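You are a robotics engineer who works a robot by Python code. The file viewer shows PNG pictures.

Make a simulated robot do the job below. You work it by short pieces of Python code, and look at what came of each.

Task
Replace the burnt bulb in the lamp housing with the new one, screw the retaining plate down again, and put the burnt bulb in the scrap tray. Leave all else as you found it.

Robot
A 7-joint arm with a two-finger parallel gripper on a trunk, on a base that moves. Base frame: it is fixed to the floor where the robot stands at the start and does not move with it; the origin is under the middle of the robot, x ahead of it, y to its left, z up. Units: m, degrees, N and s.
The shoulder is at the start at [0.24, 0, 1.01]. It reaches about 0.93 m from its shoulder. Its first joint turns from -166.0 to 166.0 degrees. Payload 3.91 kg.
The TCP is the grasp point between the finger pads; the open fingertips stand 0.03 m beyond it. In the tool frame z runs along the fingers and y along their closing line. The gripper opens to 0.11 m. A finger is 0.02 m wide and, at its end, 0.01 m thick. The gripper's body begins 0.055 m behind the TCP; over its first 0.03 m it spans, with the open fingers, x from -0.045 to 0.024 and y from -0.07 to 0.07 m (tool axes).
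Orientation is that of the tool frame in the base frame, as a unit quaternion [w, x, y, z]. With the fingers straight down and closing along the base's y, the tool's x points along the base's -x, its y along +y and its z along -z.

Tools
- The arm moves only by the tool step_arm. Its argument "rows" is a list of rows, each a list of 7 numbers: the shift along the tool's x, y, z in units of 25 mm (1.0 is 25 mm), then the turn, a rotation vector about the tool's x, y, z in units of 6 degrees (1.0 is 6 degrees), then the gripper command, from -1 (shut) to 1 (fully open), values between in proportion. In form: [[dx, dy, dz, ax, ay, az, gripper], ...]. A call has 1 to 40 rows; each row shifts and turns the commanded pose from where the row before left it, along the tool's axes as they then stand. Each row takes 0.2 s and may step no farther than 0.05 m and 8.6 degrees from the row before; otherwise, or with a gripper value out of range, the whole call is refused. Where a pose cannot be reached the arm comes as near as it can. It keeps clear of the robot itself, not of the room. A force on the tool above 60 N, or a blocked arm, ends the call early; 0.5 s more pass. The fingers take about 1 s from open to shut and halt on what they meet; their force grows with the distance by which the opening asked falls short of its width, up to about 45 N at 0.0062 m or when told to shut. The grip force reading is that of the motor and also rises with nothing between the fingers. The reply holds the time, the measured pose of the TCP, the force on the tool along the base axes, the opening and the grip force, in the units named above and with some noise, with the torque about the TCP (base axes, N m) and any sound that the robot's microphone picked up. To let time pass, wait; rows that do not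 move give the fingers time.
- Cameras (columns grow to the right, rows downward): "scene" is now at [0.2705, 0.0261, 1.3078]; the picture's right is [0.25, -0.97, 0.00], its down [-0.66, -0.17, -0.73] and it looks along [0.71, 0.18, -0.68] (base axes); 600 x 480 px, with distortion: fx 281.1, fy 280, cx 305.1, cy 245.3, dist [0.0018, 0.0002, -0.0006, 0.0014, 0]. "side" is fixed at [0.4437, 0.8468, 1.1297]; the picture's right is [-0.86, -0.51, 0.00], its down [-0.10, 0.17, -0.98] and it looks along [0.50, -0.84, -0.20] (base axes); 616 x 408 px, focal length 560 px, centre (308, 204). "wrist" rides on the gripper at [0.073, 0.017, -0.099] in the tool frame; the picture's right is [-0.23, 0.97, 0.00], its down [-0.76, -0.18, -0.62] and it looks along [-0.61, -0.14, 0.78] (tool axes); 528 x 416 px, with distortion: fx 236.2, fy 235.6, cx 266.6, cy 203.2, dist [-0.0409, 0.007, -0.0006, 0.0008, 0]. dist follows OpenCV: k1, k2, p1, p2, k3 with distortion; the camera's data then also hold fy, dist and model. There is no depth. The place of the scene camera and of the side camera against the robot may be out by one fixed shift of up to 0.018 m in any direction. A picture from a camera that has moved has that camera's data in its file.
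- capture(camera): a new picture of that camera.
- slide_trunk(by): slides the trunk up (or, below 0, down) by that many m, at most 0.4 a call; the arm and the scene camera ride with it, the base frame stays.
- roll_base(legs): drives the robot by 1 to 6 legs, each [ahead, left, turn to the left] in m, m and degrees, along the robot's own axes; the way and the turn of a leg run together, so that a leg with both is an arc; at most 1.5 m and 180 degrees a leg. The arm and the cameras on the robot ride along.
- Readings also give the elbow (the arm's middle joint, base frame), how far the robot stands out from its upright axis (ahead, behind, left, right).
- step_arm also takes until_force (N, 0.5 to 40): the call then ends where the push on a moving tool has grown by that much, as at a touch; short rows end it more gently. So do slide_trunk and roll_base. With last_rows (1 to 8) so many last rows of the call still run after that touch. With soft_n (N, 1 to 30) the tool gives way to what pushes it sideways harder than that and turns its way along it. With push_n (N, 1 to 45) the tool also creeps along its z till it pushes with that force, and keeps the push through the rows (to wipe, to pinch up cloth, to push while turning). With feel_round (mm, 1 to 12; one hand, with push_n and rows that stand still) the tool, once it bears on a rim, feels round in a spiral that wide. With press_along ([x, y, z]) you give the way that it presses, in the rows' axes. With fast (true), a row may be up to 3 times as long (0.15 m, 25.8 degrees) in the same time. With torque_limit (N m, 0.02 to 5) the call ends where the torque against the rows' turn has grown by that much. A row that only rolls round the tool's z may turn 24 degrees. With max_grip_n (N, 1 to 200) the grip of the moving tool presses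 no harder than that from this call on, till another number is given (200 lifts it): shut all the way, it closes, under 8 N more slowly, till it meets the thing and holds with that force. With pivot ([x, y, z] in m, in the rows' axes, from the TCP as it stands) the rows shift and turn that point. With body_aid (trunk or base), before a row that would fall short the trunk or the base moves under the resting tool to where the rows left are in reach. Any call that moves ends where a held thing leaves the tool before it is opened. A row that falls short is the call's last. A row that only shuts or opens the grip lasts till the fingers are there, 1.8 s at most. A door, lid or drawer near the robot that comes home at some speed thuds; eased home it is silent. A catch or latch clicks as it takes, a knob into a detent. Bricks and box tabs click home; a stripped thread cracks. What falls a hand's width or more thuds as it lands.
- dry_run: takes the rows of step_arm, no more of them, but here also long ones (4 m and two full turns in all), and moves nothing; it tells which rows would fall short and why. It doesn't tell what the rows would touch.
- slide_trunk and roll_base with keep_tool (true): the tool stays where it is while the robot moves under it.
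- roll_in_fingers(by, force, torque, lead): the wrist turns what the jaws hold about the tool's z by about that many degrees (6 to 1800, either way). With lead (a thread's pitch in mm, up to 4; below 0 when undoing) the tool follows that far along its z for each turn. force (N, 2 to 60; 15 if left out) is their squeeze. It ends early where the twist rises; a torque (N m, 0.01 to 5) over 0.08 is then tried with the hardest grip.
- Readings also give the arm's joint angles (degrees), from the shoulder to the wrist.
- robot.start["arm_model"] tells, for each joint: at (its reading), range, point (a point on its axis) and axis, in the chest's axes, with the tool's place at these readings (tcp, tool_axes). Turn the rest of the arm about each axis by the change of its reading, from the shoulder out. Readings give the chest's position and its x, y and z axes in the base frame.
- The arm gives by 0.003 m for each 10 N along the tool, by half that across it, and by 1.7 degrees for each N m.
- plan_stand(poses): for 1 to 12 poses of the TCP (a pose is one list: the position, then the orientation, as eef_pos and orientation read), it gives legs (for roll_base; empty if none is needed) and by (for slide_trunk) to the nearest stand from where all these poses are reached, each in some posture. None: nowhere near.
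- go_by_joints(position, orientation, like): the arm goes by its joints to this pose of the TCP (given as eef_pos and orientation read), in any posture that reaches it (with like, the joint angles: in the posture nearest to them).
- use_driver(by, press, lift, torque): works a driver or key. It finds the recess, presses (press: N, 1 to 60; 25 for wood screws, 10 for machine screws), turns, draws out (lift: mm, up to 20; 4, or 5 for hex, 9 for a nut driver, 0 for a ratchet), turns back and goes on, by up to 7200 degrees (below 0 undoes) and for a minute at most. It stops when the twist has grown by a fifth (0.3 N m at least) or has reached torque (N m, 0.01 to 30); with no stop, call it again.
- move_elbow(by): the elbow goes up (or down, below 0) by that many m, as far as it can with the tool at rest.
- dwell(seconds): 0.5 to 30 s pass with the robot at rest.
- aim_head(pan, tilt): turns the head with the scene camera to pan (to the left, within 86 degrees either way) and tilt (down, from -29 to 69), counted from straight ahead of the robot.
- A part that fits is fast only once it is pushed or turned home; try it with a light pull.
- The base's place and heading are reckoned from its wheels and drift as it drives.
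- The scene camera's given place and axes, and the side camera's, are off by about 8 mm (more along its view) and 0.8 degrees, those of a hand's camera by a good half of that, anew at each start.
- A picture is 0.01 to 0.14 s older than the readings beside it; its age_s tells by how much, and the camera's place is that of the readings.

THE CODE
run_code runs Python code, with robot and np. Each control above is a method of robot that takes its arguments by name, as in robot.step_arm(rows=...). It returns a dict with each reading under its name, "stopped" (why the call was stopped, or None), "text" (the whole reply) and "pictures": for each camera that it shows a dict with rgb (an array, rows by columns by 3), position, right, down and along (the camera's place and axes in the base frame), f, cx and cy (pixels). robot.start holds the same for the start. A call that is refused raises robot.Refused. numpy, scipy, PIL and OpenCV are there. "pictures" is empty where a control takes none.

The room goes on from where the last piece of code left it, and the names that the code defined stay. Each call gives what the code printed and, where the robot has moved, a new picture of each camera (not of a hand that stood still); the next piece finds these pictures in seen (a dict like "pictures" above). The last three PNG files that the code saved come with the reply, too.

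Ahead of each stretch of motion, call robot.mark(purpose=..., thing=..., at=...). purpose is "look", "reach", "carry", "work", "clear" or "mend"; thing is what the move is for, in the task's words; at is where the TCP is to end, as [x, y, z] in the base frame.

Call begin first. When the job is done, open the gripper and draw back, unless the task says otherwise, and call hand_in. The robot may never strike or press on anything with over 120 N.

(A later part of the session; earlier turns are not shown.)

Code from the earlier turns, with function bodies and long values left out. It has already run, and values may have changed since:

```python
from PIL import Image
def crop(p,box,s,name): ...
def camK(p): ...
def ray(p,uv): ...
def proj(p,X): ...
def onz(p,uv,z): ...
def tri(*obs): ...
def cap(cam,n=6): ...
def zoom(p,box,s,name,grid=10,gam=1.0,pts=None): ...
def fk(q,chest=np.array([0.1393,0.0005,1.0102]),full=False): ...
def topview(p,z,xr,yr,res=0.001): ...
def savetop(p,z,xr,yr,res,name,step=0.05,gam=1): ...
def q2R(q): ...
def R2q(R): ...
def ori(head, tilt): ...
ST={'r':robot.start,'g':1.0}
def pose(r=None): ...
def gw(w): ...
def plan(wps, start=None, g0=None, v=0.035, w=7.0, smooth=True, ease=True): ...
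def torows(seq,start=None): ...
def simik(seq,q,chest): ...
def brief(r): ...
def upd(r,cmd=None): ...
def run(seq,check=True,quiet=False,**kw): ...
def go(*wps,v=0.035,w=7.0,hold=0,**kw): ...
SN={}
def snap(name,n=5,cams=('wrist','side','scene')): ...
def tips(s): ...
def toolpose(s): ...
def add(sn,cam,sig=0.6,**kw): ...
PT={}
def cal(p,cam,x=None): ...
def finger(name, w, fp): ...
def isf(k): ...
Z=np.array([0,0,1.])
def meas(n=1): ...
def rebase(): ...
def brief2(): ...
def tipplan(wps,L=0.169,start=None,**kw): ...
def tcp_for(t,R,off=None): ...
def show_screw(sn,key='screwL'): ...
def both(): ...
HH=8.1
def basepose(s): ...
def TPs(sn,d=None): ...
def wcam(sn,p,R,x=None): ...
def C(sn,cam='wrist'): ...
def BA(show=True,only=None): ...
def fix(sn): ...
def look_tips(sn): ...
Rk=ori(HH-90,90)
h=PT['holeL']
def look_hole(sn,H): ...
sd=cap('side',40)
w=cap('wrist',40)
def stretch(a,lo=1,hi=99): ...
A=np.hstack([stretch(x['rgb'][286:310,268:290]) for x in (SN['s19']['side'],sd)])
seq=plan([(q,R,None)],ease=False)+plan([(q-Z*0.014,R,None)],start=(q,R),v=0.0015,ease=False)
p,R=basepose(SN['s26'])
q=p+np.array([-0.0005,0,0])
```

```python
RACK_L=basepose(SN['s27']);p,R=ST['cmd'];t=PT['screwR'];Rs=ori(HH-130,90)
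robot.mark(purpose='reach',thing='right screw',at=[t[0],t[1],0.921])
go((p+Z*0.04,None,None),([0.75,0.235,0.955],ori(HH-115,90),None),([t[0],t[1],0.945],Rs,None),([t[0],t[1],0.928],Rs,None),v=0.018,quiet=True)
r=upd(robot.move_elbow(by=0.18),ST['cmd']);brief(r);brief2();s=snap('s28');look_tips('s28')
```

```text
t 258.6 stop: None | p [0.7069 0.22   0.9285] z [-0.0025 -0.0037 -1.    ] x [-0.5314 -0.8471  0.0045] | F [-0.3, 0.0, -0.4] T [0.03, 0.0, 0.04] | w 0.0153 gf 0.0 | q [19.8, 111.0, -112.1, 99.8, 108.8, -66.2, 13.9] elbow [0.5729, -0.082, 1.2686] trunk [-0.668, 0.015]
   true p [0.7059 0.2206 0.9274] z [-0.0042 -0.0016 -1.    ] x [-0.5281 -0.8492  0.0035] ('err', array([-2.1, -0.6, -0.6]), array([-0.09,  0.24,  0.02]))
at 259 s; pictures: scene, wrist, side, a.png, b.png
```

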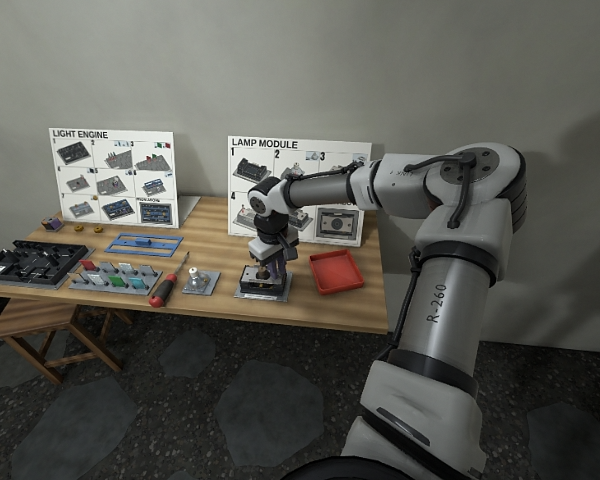

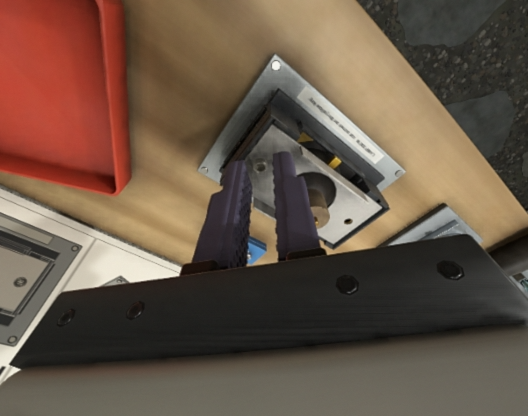

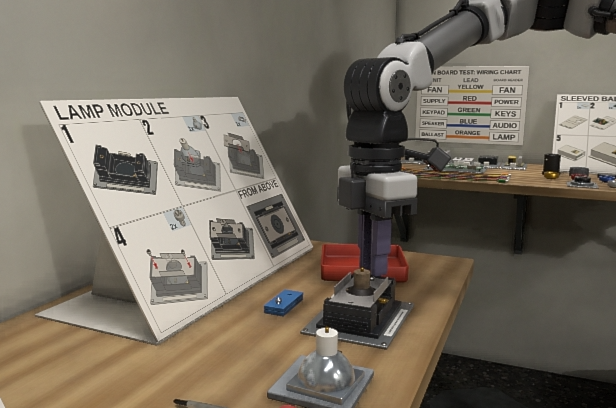

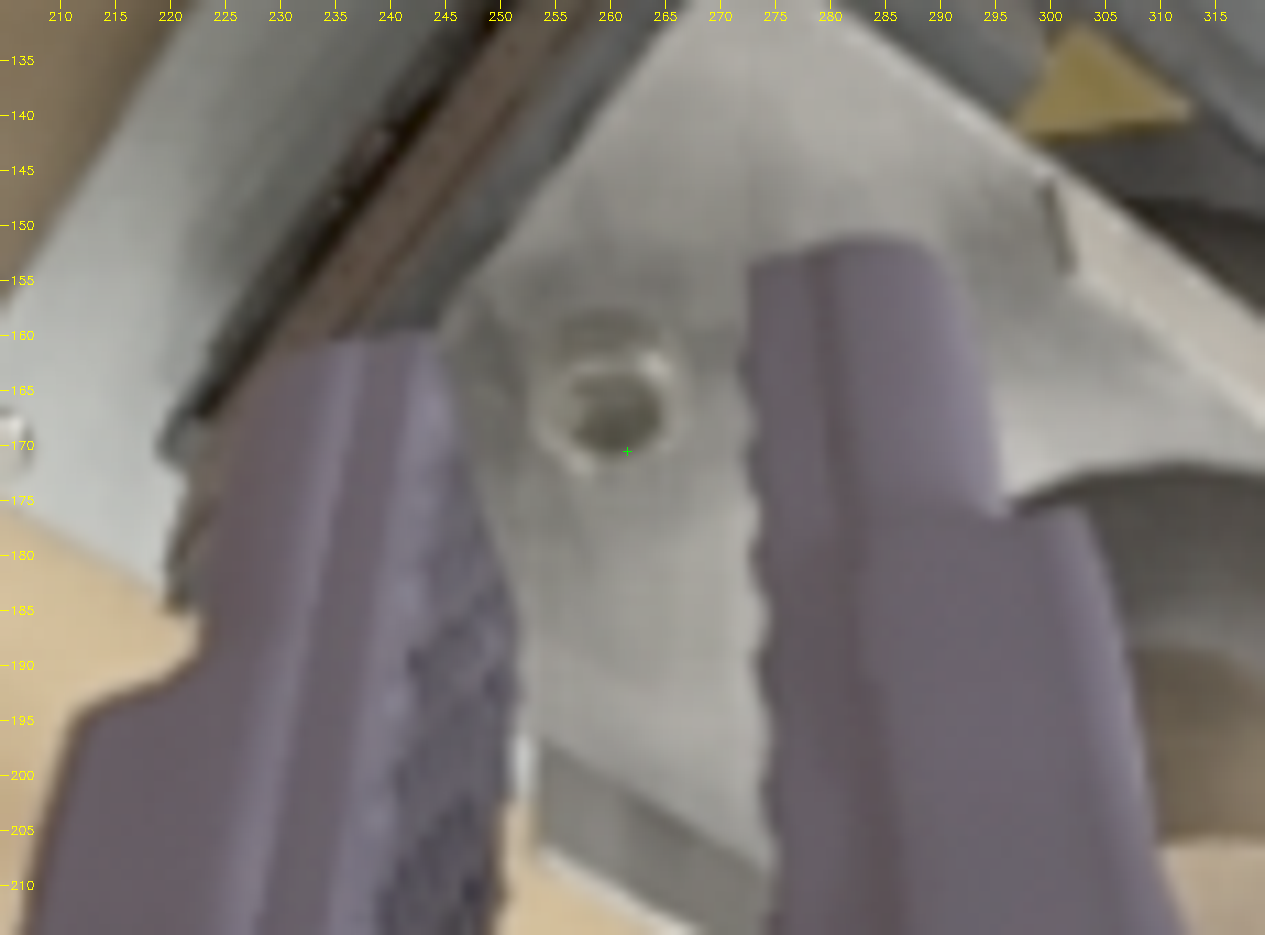

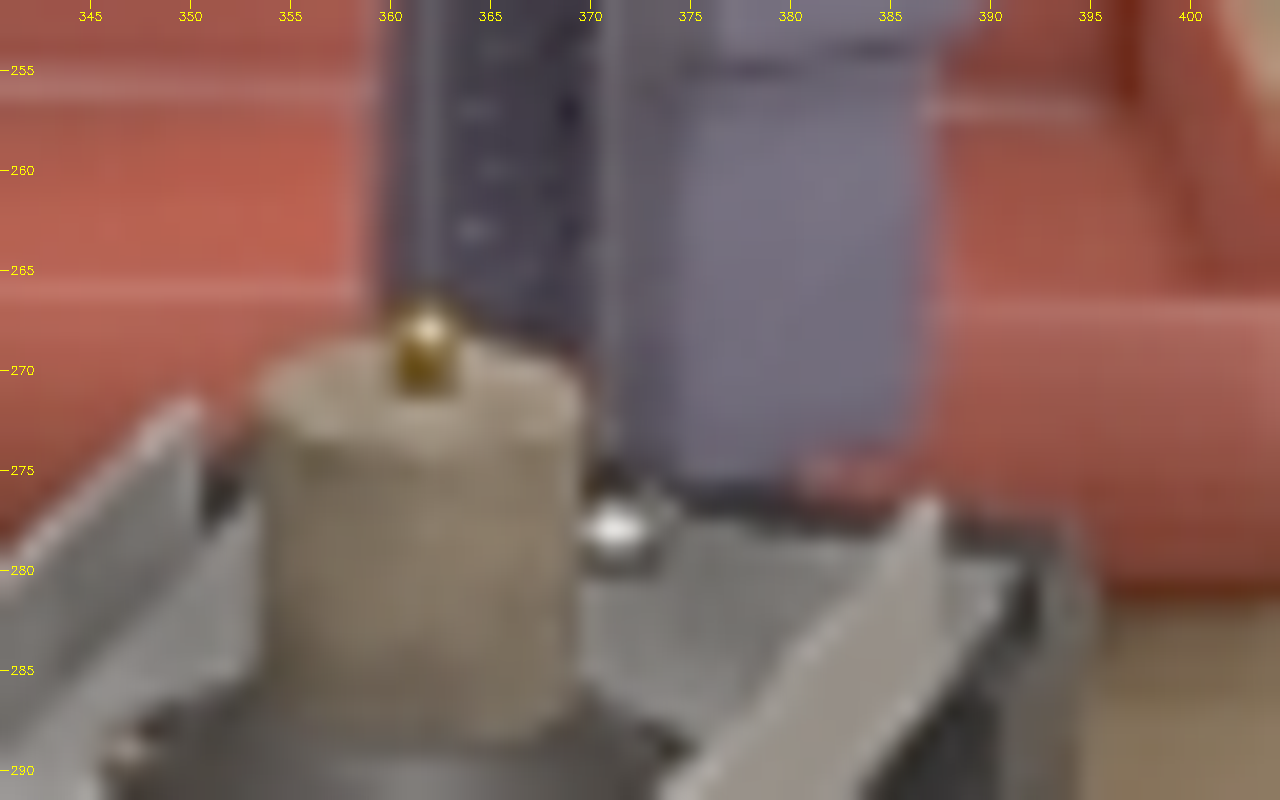

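```python
def offs(sn,uv,z):
    p,R=TPs(sn);X=onz(C(sn),uv,z);a=p+R[:,2]*((z-p[2])/R[2,2]);return X-a,R.T@(X-a)
print(offs('s21',(261.5,172.0),0.8918),offs('s20',(262.1,172.2),0.8918))
d,_=offs('s28',(260.2,167.2),0.8915);print(d,_)
p,R=ST['cmd'];q=p+d*[1,1,0]-Z*0.004
seq=plan([(q,R,None)],ease=False)+plan([(q-Z*0.007,R,None)],start=(q,R),v=0.001,ease=False)
r=run(seq,until_force=2);brief2();ST['cmd']=both()
robot.mark(purpose='work',thing='right screw',at=list(ST['cmd'][0]))
r=go((None,None,-1),hold=2,max_grip_n=15);s=snap('s29');look_tips('s29')
```

```text
(array([0.0003, 0.0003, 0.    ]), array([-0.0004, -0.0001,  0.    ])) (array([0.0001, 0.0006, 0.    ]), array([-0.0006,  0.0002,  0.    ]))
[0.0017 0.0004 0.    ] [-0.0012 -0.0012 -0.    ]
t 260.7 stop: stopped in row 8: the force on the tool changed by as much as was asked; the commanded pose now lies on the row's line, as far along as the tool got | p [0.7094 0.2226 0.9209] z [-0.0033 -0.0064 -1.    ] x [-0.5314 -0.8471  0.0072] | F [-0.2, 0.1, 1.0] T [-0.02, -0.01, 0.04] | w 0.0153 gf 0.0 | q [20.1, 108.2, -110.6, 99.3, 106.0, -67.9, 14.7] elbow [0.5756, -0.0861, 1.2511] trunk [-0.667, 0.015]
   >> joints allow a turn about the tool's z of: [160.0, -190.0]
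   >> stopped in row 8: the force on the tool changed by as much as was asked; the commanded pose now lies on the row's line, as far along as the tool got
   err [-0.2728  1.0215  3.9   ] [-0.3673  0.1893 -0.2023]
   true p [0.7085 0.2226 0.9196] z [-0.0026 -0.0026 -1.    ] x [-0.529  -0.8486  0.0035] 
t 262.2 stop: None | p [0.7088 0.2224 0.9198] z [-0.0016 -0.0054 -1.    ] x [-0.5314 -0.8471  0.0054] | F [0.1, 0.6, -0.3] T [-0.03, -0.08, -0.01] | w 0.0076 gf 24.8 | q [20.1, 108.2, -110.6, 99.2, 106.0, -67.9, 14.7] elbow [0.5756, -0.0861, 1.2511] trunk [-0.667, 0.015]
   >> mean force: [0.39, -0.4, 0.11]
   >> joints allow a turn about the tool's z of: [160.0, -190.0]
   err [-0.1449 -0.1995 -0.4637] [-0.0545 -0.0797 -0.0805]
at 262 s; pictures: scene, wrist, side, a.png, b.png
```

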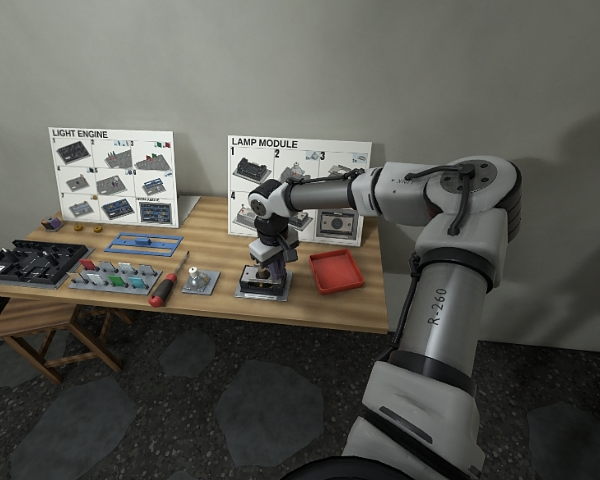

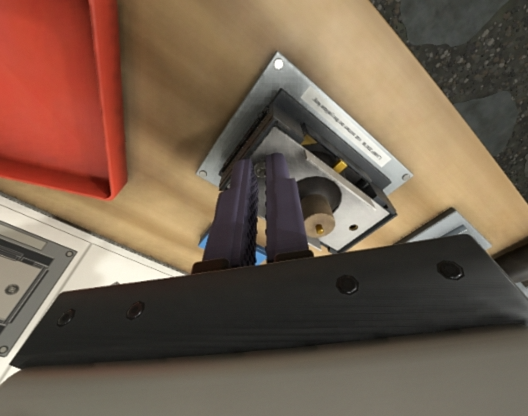

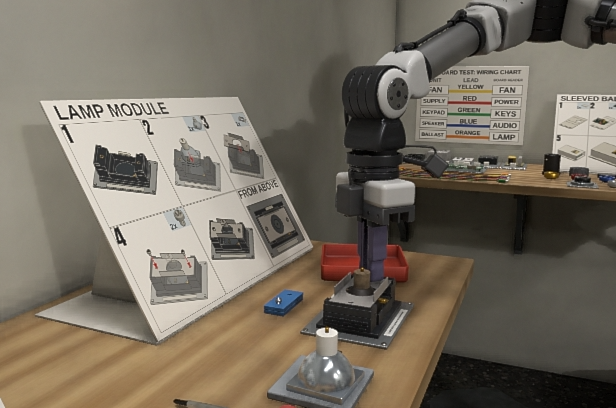

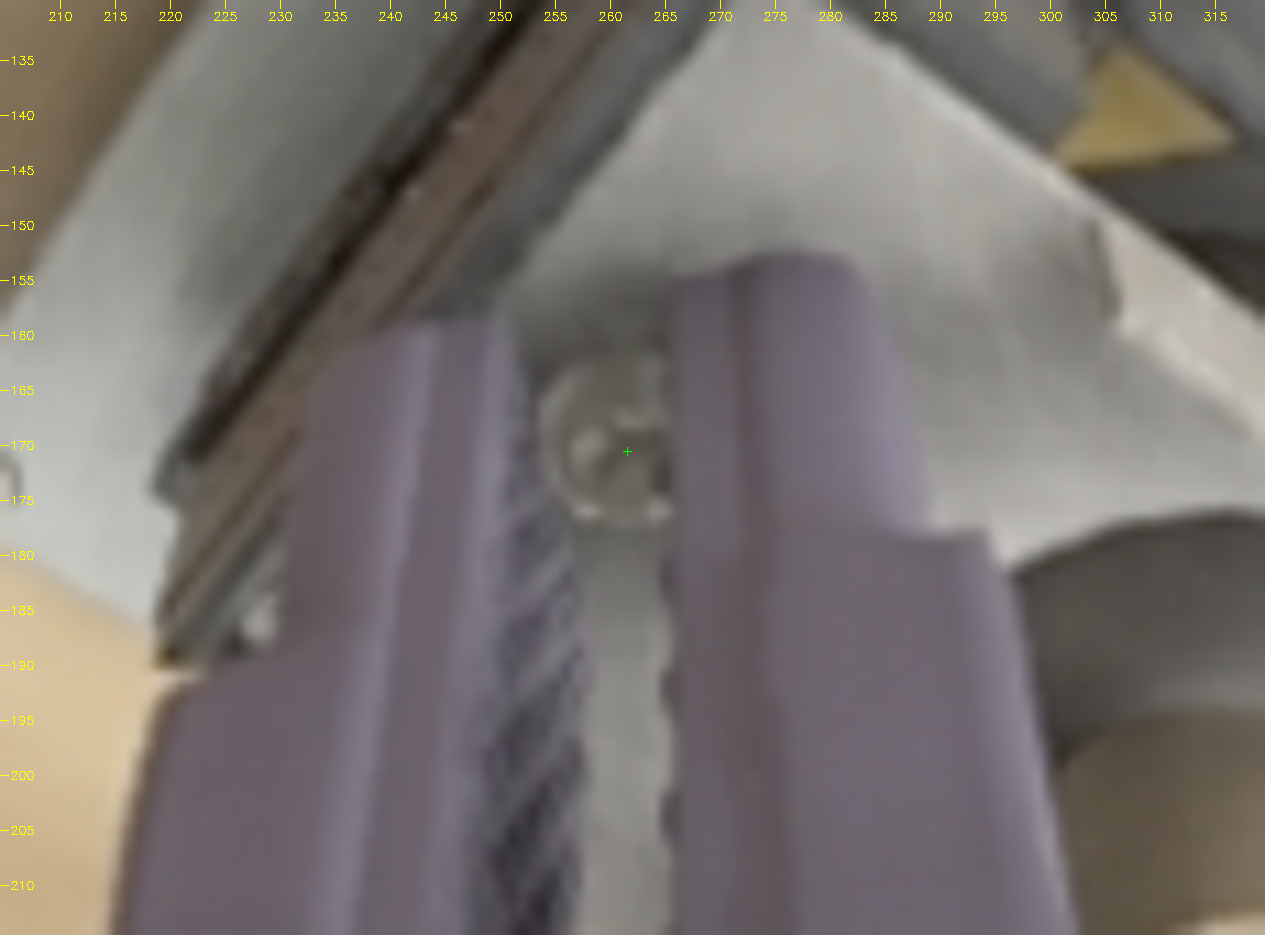

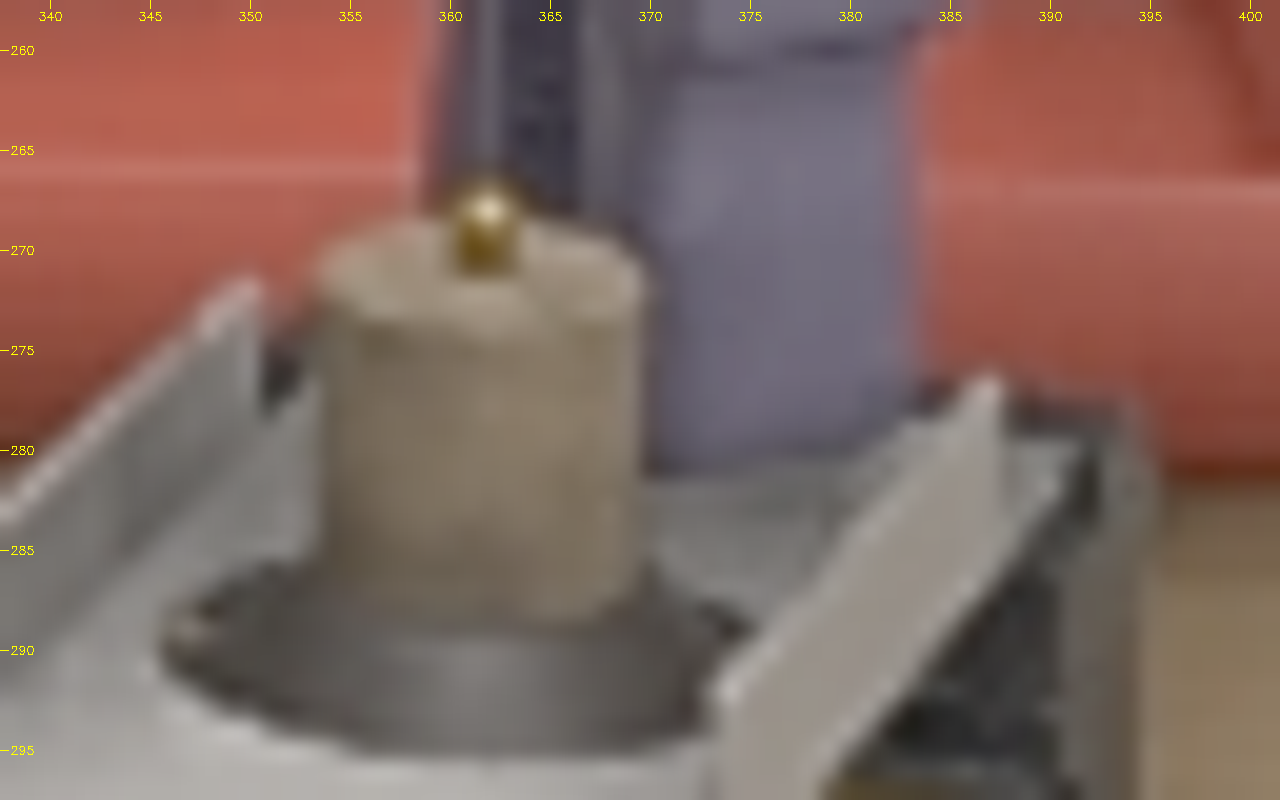

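```python
r=upd(robot.roll_in_fingers(by=-1800,force=15,lead=-0.45));brief(r);brief2();s=snap('s30');look_tips('s30')
```

```text
t 331.5 stop: None | p [0.7086 0.2206 0.9216] z [ 0.0048 -0.0154 -0.9999] x [ 0.659   0.7521 -0.0084] | F [0.1, 0.0, 0.1] T [0.0, 0.01, -0.02] | w 0.0145 gf 0.1 | q [23.1, 74.6, -79.7, 99.6, 75.7, -103.0, -155.3] elbow [0.5739, -0.106, 1.0579] trunk [-0.663, 0.02]
   >> mean force: [-0.01, -0.16, -0.09]
   >> fingers rolled: -1070.0
   >> strokes: 7
   true p [0.7078 0.2215 0.9209] z [ 0.0056 -0.0151 -0.9999] x [ 0.6582  0.7528 -0.0077]
at 332 s; pictures: scene, wrist, side, a.png, b.png
```

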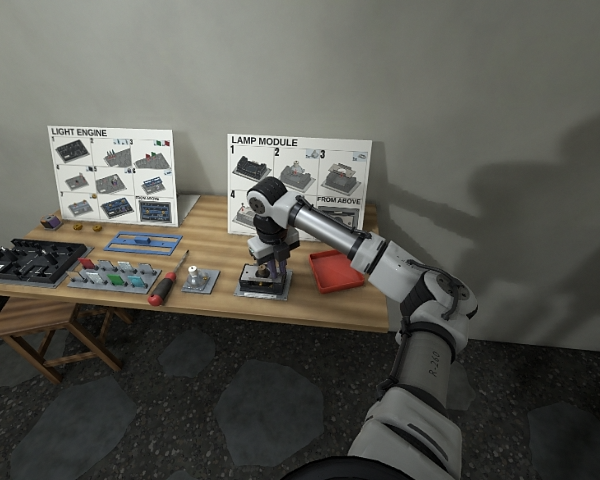

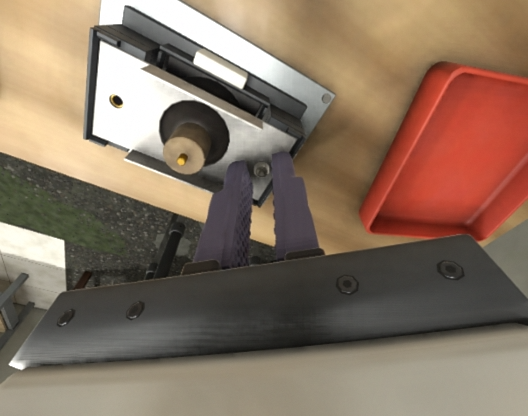

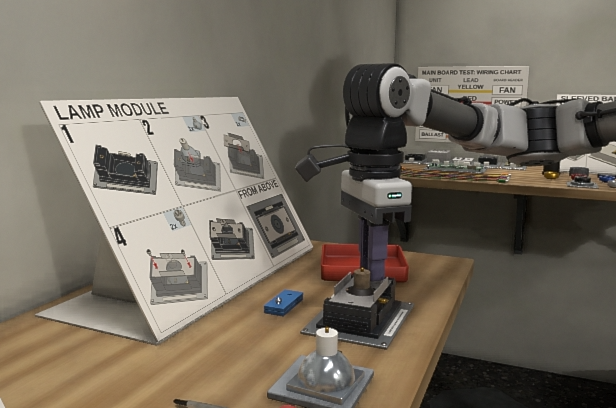

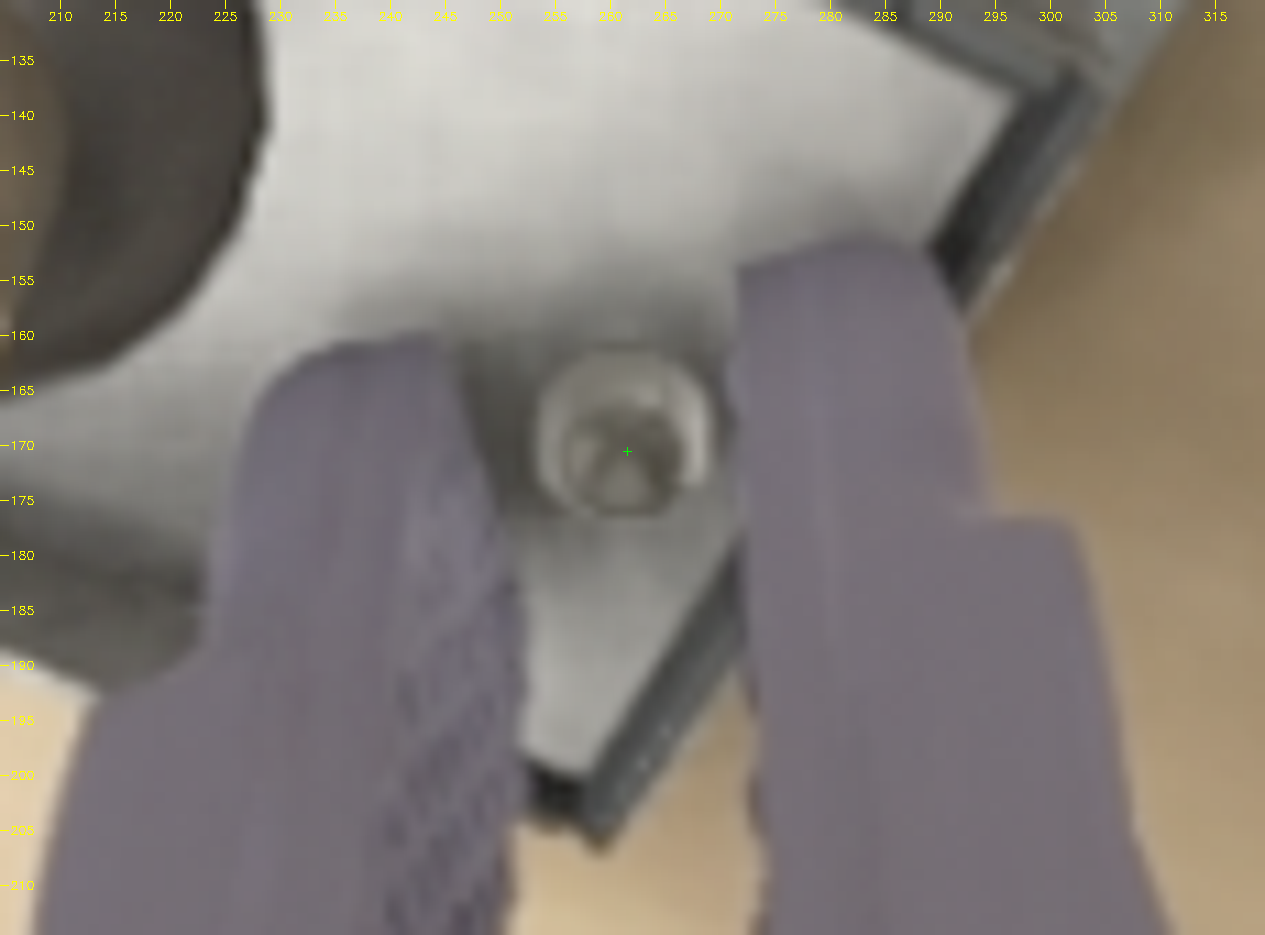

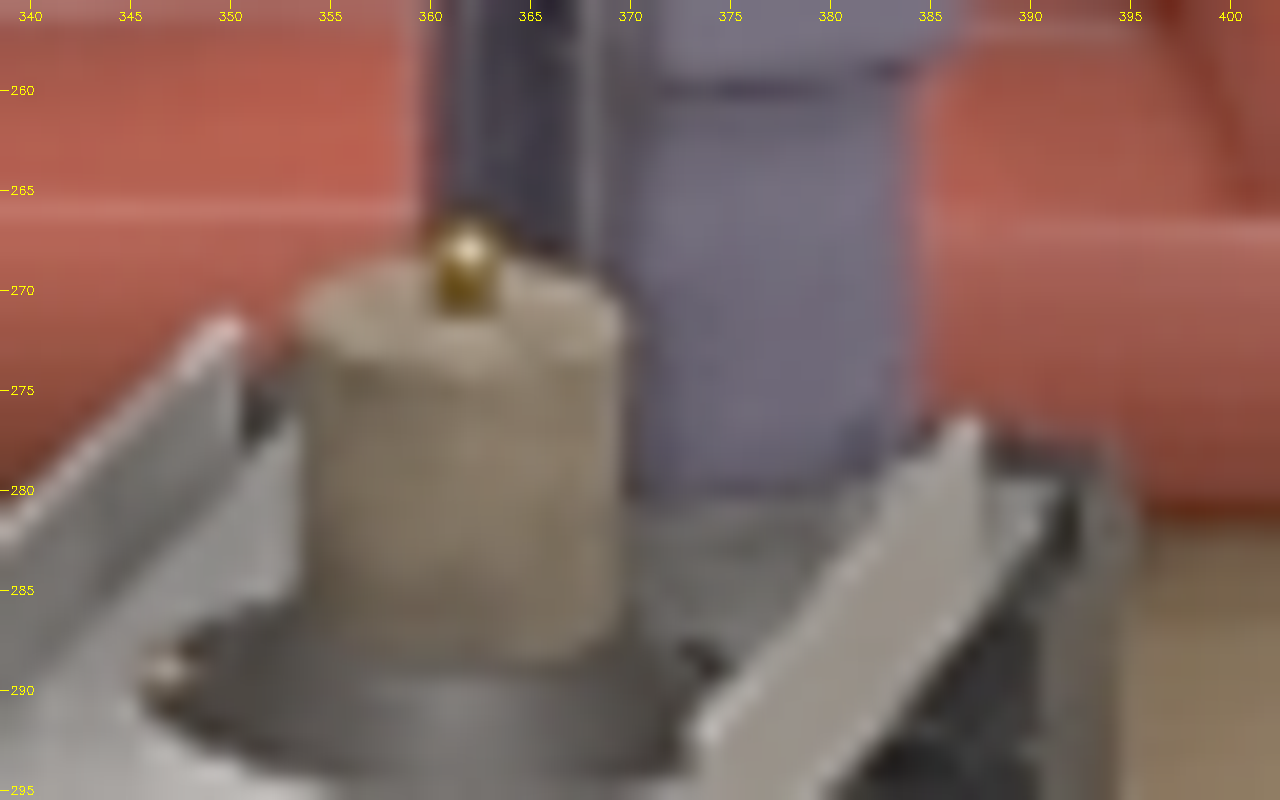

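```python
r=upd(robot.roll_in_fingers(by=-900,force=15,lead=-0.5));brief(r);brief2();s=snap('s31');look_tips('s31')
```

```text
t 382.6 stop: it has come off its thread and is still held | p [0.7088 0.2214 0.9281] z [ 0.0099 -0.0155 -0.9998] x [ 0.7662  0.6426 -0.0024] | F [0.1, 0.0, -0.4] T [0.0, 0.01, -0.01] | w 0.0076 gf 30.5 | q [23.8, 81.0, -84.1, 99.8, 81.2, -98.0, -145.1] elbow [0.58, -0.113, 1.0938] trunk [-0.661, 0.021]
   >> fingers rolled: -710.0
   >> strokes: 5
   >> stopped: it has come off its thread and is still held
   true p [0.7091 0.2206 0.9275] z [ 0.0113 -0.0183 -0.9998] x [ 0.7655  0.6434 -0.0031]
at 383 s; pictures: scene, wrist, side, a.png, b.png
```

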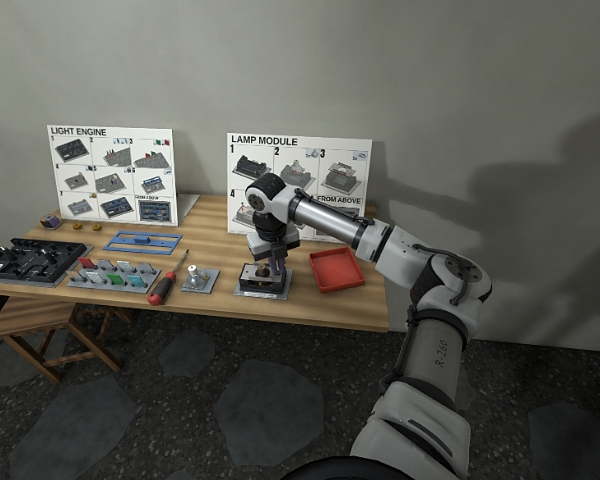

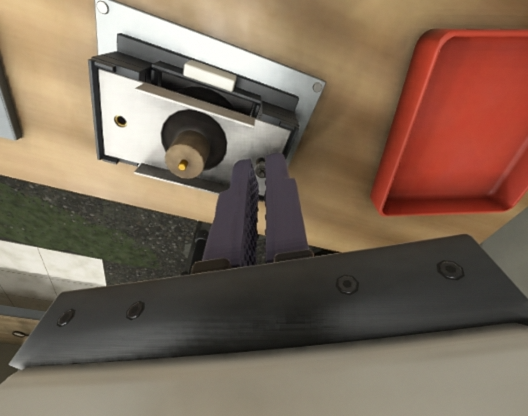

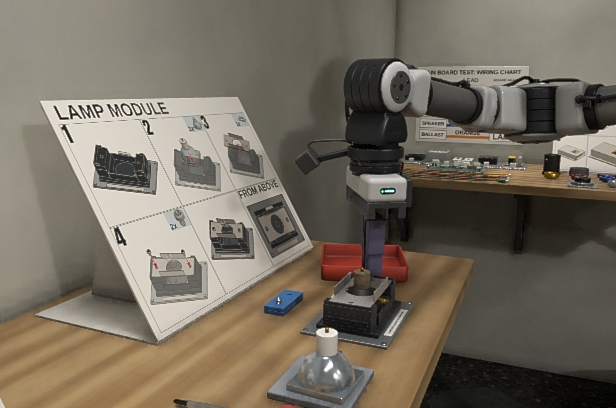

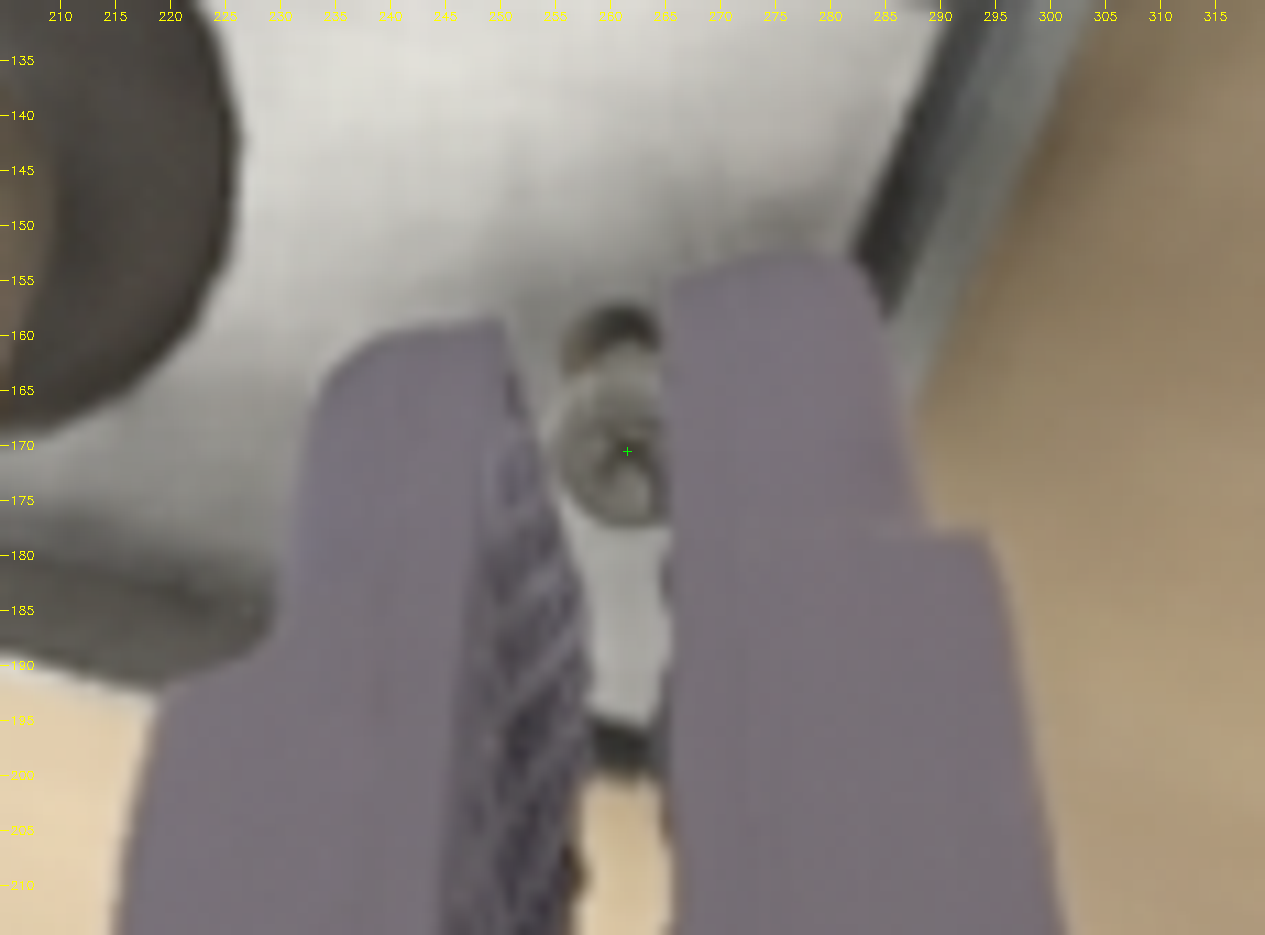

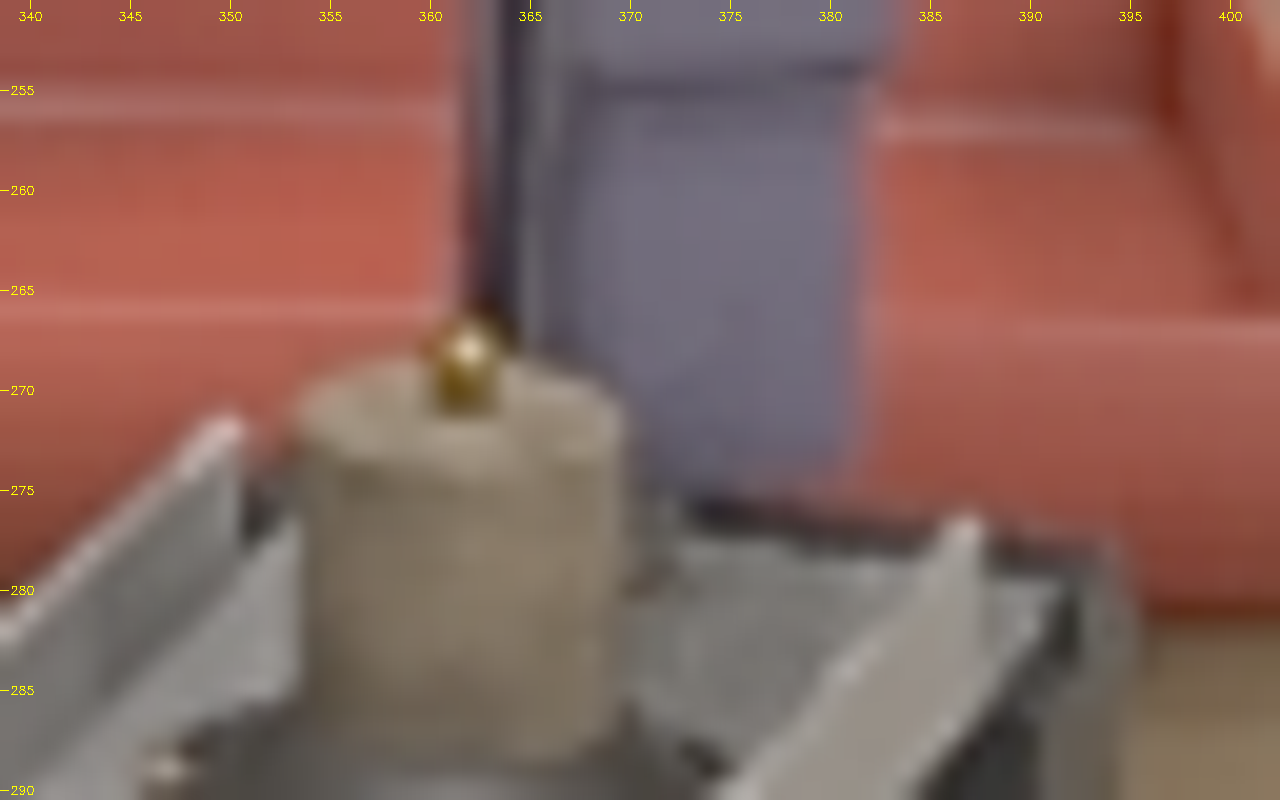

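```python
p,R=basepose(SN['s31']);ST['cmd']=(p,R);ST['g']=-1
h=PT['holeR'];t=np.array([h[0],h[1],0.9045])
robot.mark(purpose='carry',thing='right screw',at=list(t-Z*0.009))
go((p+Z*0.028,ori(32,90),None),(np.array([0.785,0.25,0.955]),ori(-50,90),None),(t+Z*0.015,ori(HH-85,90),None),(t,Rk,None),v=0.015,w=8,hold=2,max_grip_n=20);brief2()
s=snap('s32',10);look_hole('s32',h)
```

```text
t 386.9 stop: None | p [0.8082 0.2614 0.9039] z [-0.0028 -0.0002 -1.    ] x [ 0.1396 -0.9902 -0.0002] | F [0.5, -1.0, -0.3] T [-0.02, -0.01, -0.02] | w 0.0076 gf 30.7 | q [10.0, 77.7, -78.3, 70.9, 74.6, -96.7, -39.3] elbow [0.5955, -0.0292, 1.0749] trunk [-0.661, 0.021]
   >> mean force: [-0.05, 0.1, -0.42]
   >> joints allow a turn about the tool's z of: [220.0, -130.0]
   err [ 0.1674  0.6883 -0.6   ] [-0.0114  0.1616 -0.0731]
   true p [0.8075 0.2608 0.9036] z [-0.0034  0.0009 -1.    ] x [ 0.1404 -0.9901 -0.0014] ('err', array([-0.5,  0. , -0.9]), array([ 0.05,  0.2 , -0.03]))
tip [0.8077 0.2611 0.8648] hole [0.808  0.2607 0.8602] [[261.6697 163.1374]
 [261.2173 159.1697]] [[289.5466 290.9045]
 [289.5189 294.0067]]
at 387 s; pictures: scene, wrist, side, a.png, b.png
```

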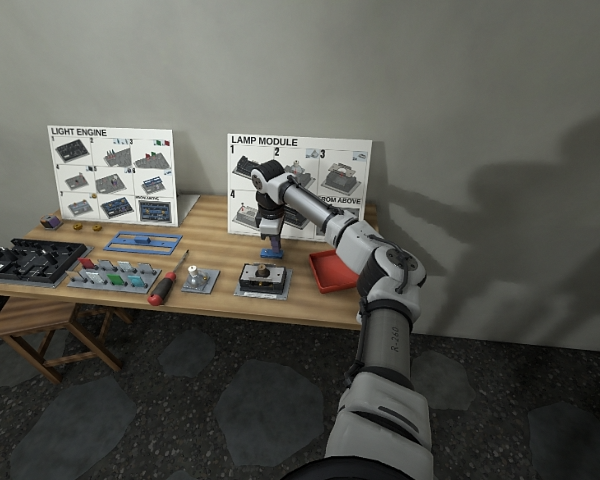

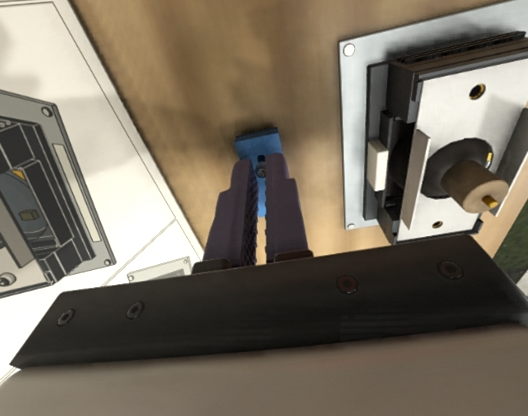

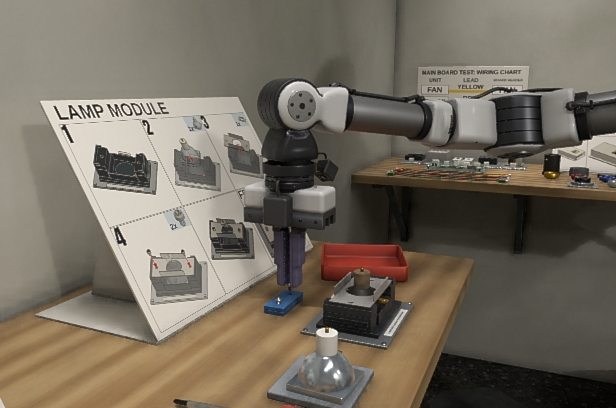

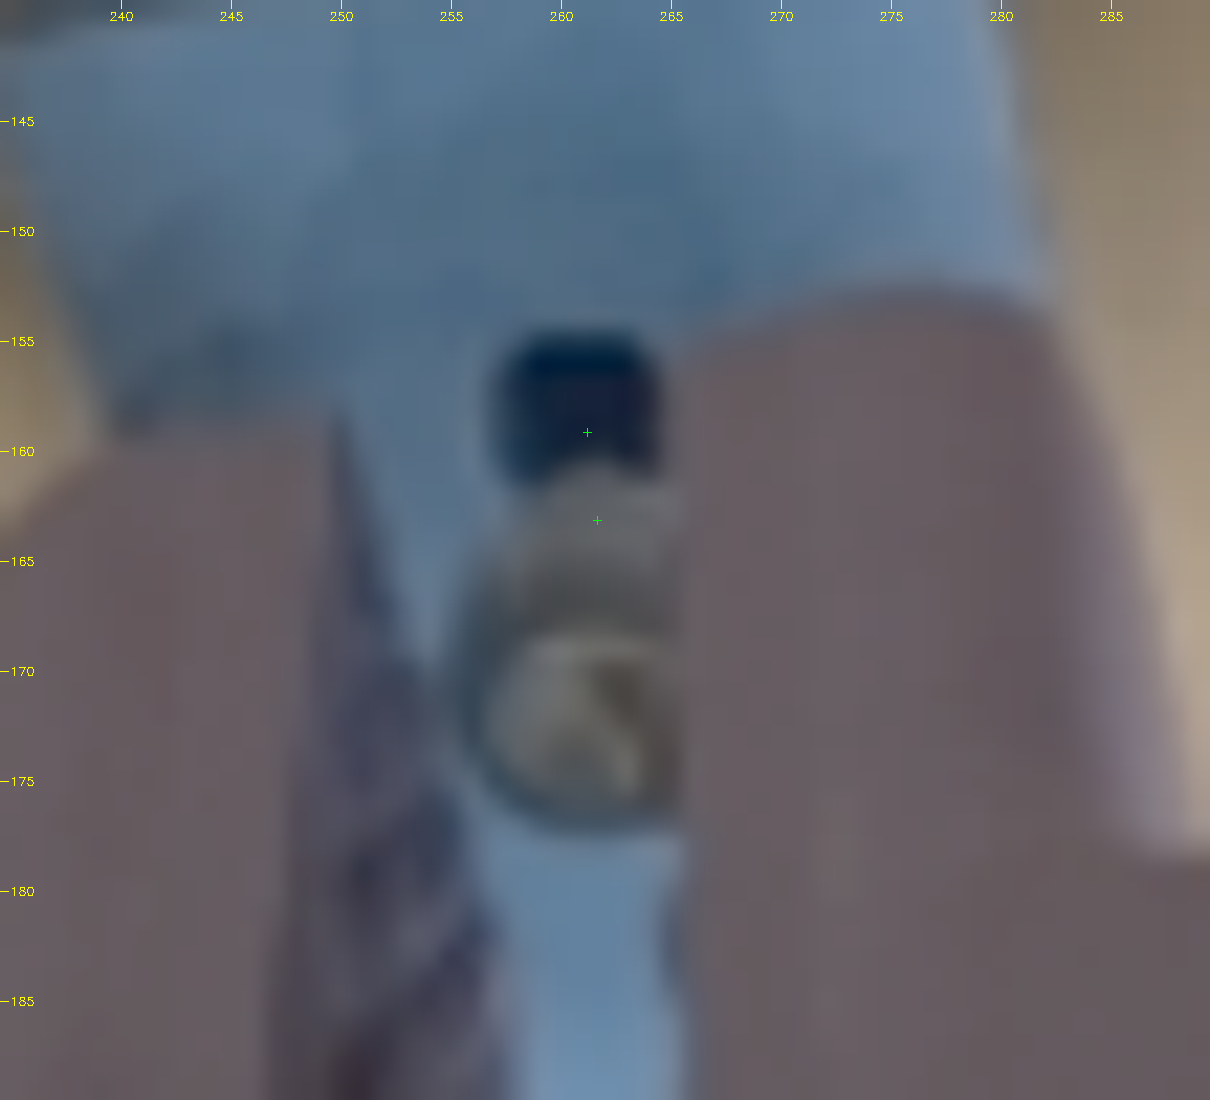

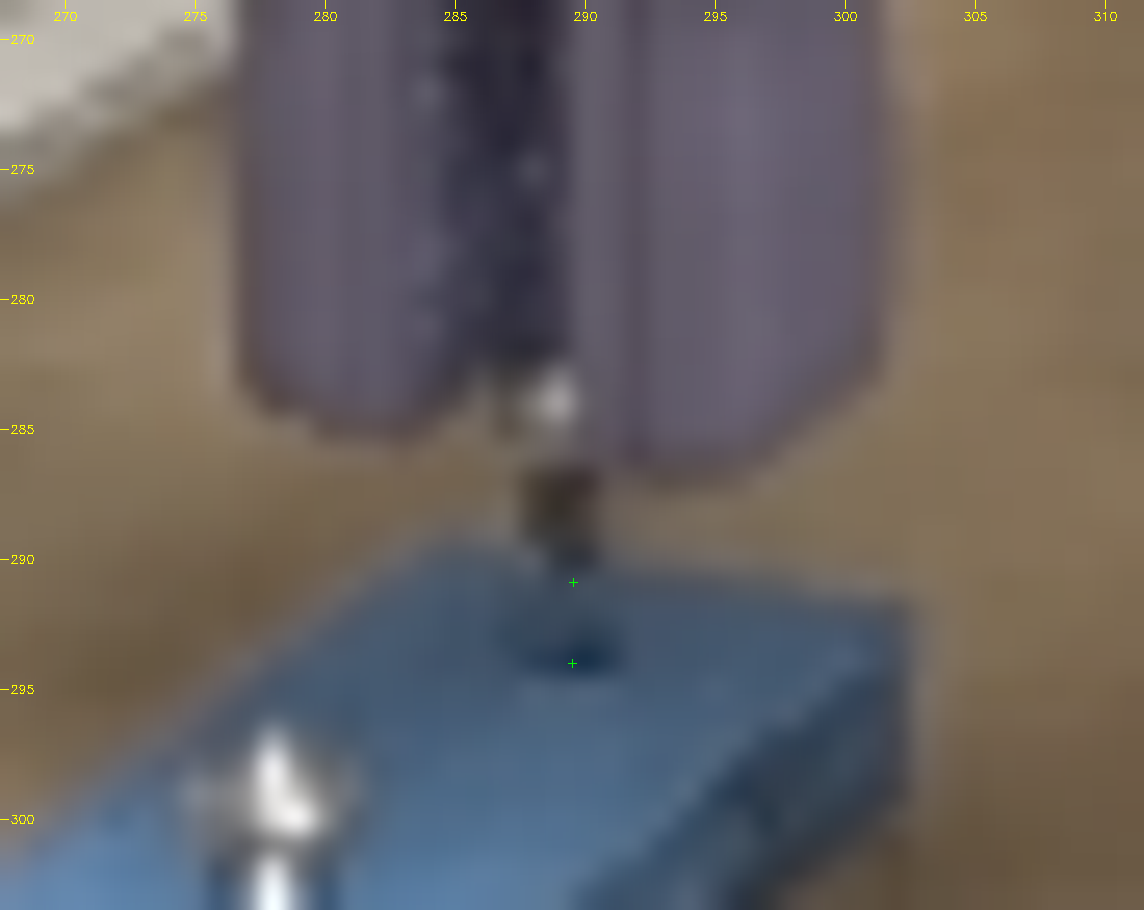

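```python
d,dt=offs('s32',(260.8,158.6),0.8603);print(d,dt)
p,R=ST['cmd'];q=p+d*[1,1,0]*0.8-Z*0.002
seq=plan([(q,R,None)],ease=False)+plan([(q-Z*0.012,R,None)],start=(q,R),v=0.0015,ease=False)
r=run(seq,until_force=2.5);brief2();p,R=both();ST['cmd']=(p,R)
if p[2]<0.8975:
    robot.mark(purpose='clear',thing='right screw',at=list(p+Z*0.03))
    run([[p,R,gw(0.016)]]*3)
s=snap('s33',10);look_hole('s33',h)
```

```text
[ 0.0005 -0.0009  0.    ] [ 0.0009 -0.0004 -0.    ]
t 389.2 stop: stopped in row 9: the force on the tool changed by as much as was asked; the commanded pose now lies on the row's line, as far along as the tool got | p [0.8086 0.2615 0.8952] z [-0.0028 -0.0002 -1.    ] x [ 0.1411 -0.99   -0.0002] | F [0.8, -0.2, 0.7] T [-0.01, -0.04, 0.01] | w 0.0076 gf 31.0 | q [10.1, 76.8, -78.7, 70.9, 73.9, -96.1, -39.5] elbow [0.5931, -0.0296, 1.0716] trunk [-0.662, 0.021]
   >> joints allow a turn about the tool's z of: [220.0, -130.0]
   >> stopped in row 9: the force on the tool changed by as much as was asked; the commanded pose now lies on the row's line, as far along as the tool got
   err [0.154  1.4718 4.7   ] [-0.0115  0.1617  0.0135]
   true p [0.8083 0.2614 0.8945] z [-0.0023 -0.0002 -1.    ] x [ 0.1424 -0.9898 -0.0001] 
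t 390.2 stop: None | p [0.8086 0.2615 0.8951] z [-0.0028 -0.0002 -1.    ] x [ 0.1411 -0.99   -0.0002] | F [0.2, 0.1, 0.0] T [0.01, -0.03, 0.02] | w 0.0164 gf 0.2 | q [10.1, 76.8, -78.7, 70.9, 73.9, -96.1, -39.5] elbow [0.5931, -0.0296, 1.0716] trunk [-0.662, 0.021]
   >> mean force: [-0.23, 0.01, 0.1]
   >> joints allow a turn about the tool's z of: [220.0, -130.0]
   err [0.146  0.0729 0.2657] [ 0.0007  0.0155 -0.0357]
tip [0.8084 0.2614 0.8557] hole [0.808  0.2607 0.8602] [[261.6697 163.1374]
 [262.0257 165.6827]] [[289.0326 297.2981]
 [289.5189 294.0067]]
at 390 s; pictures: scene, wrist, side, a.png, b.png
```

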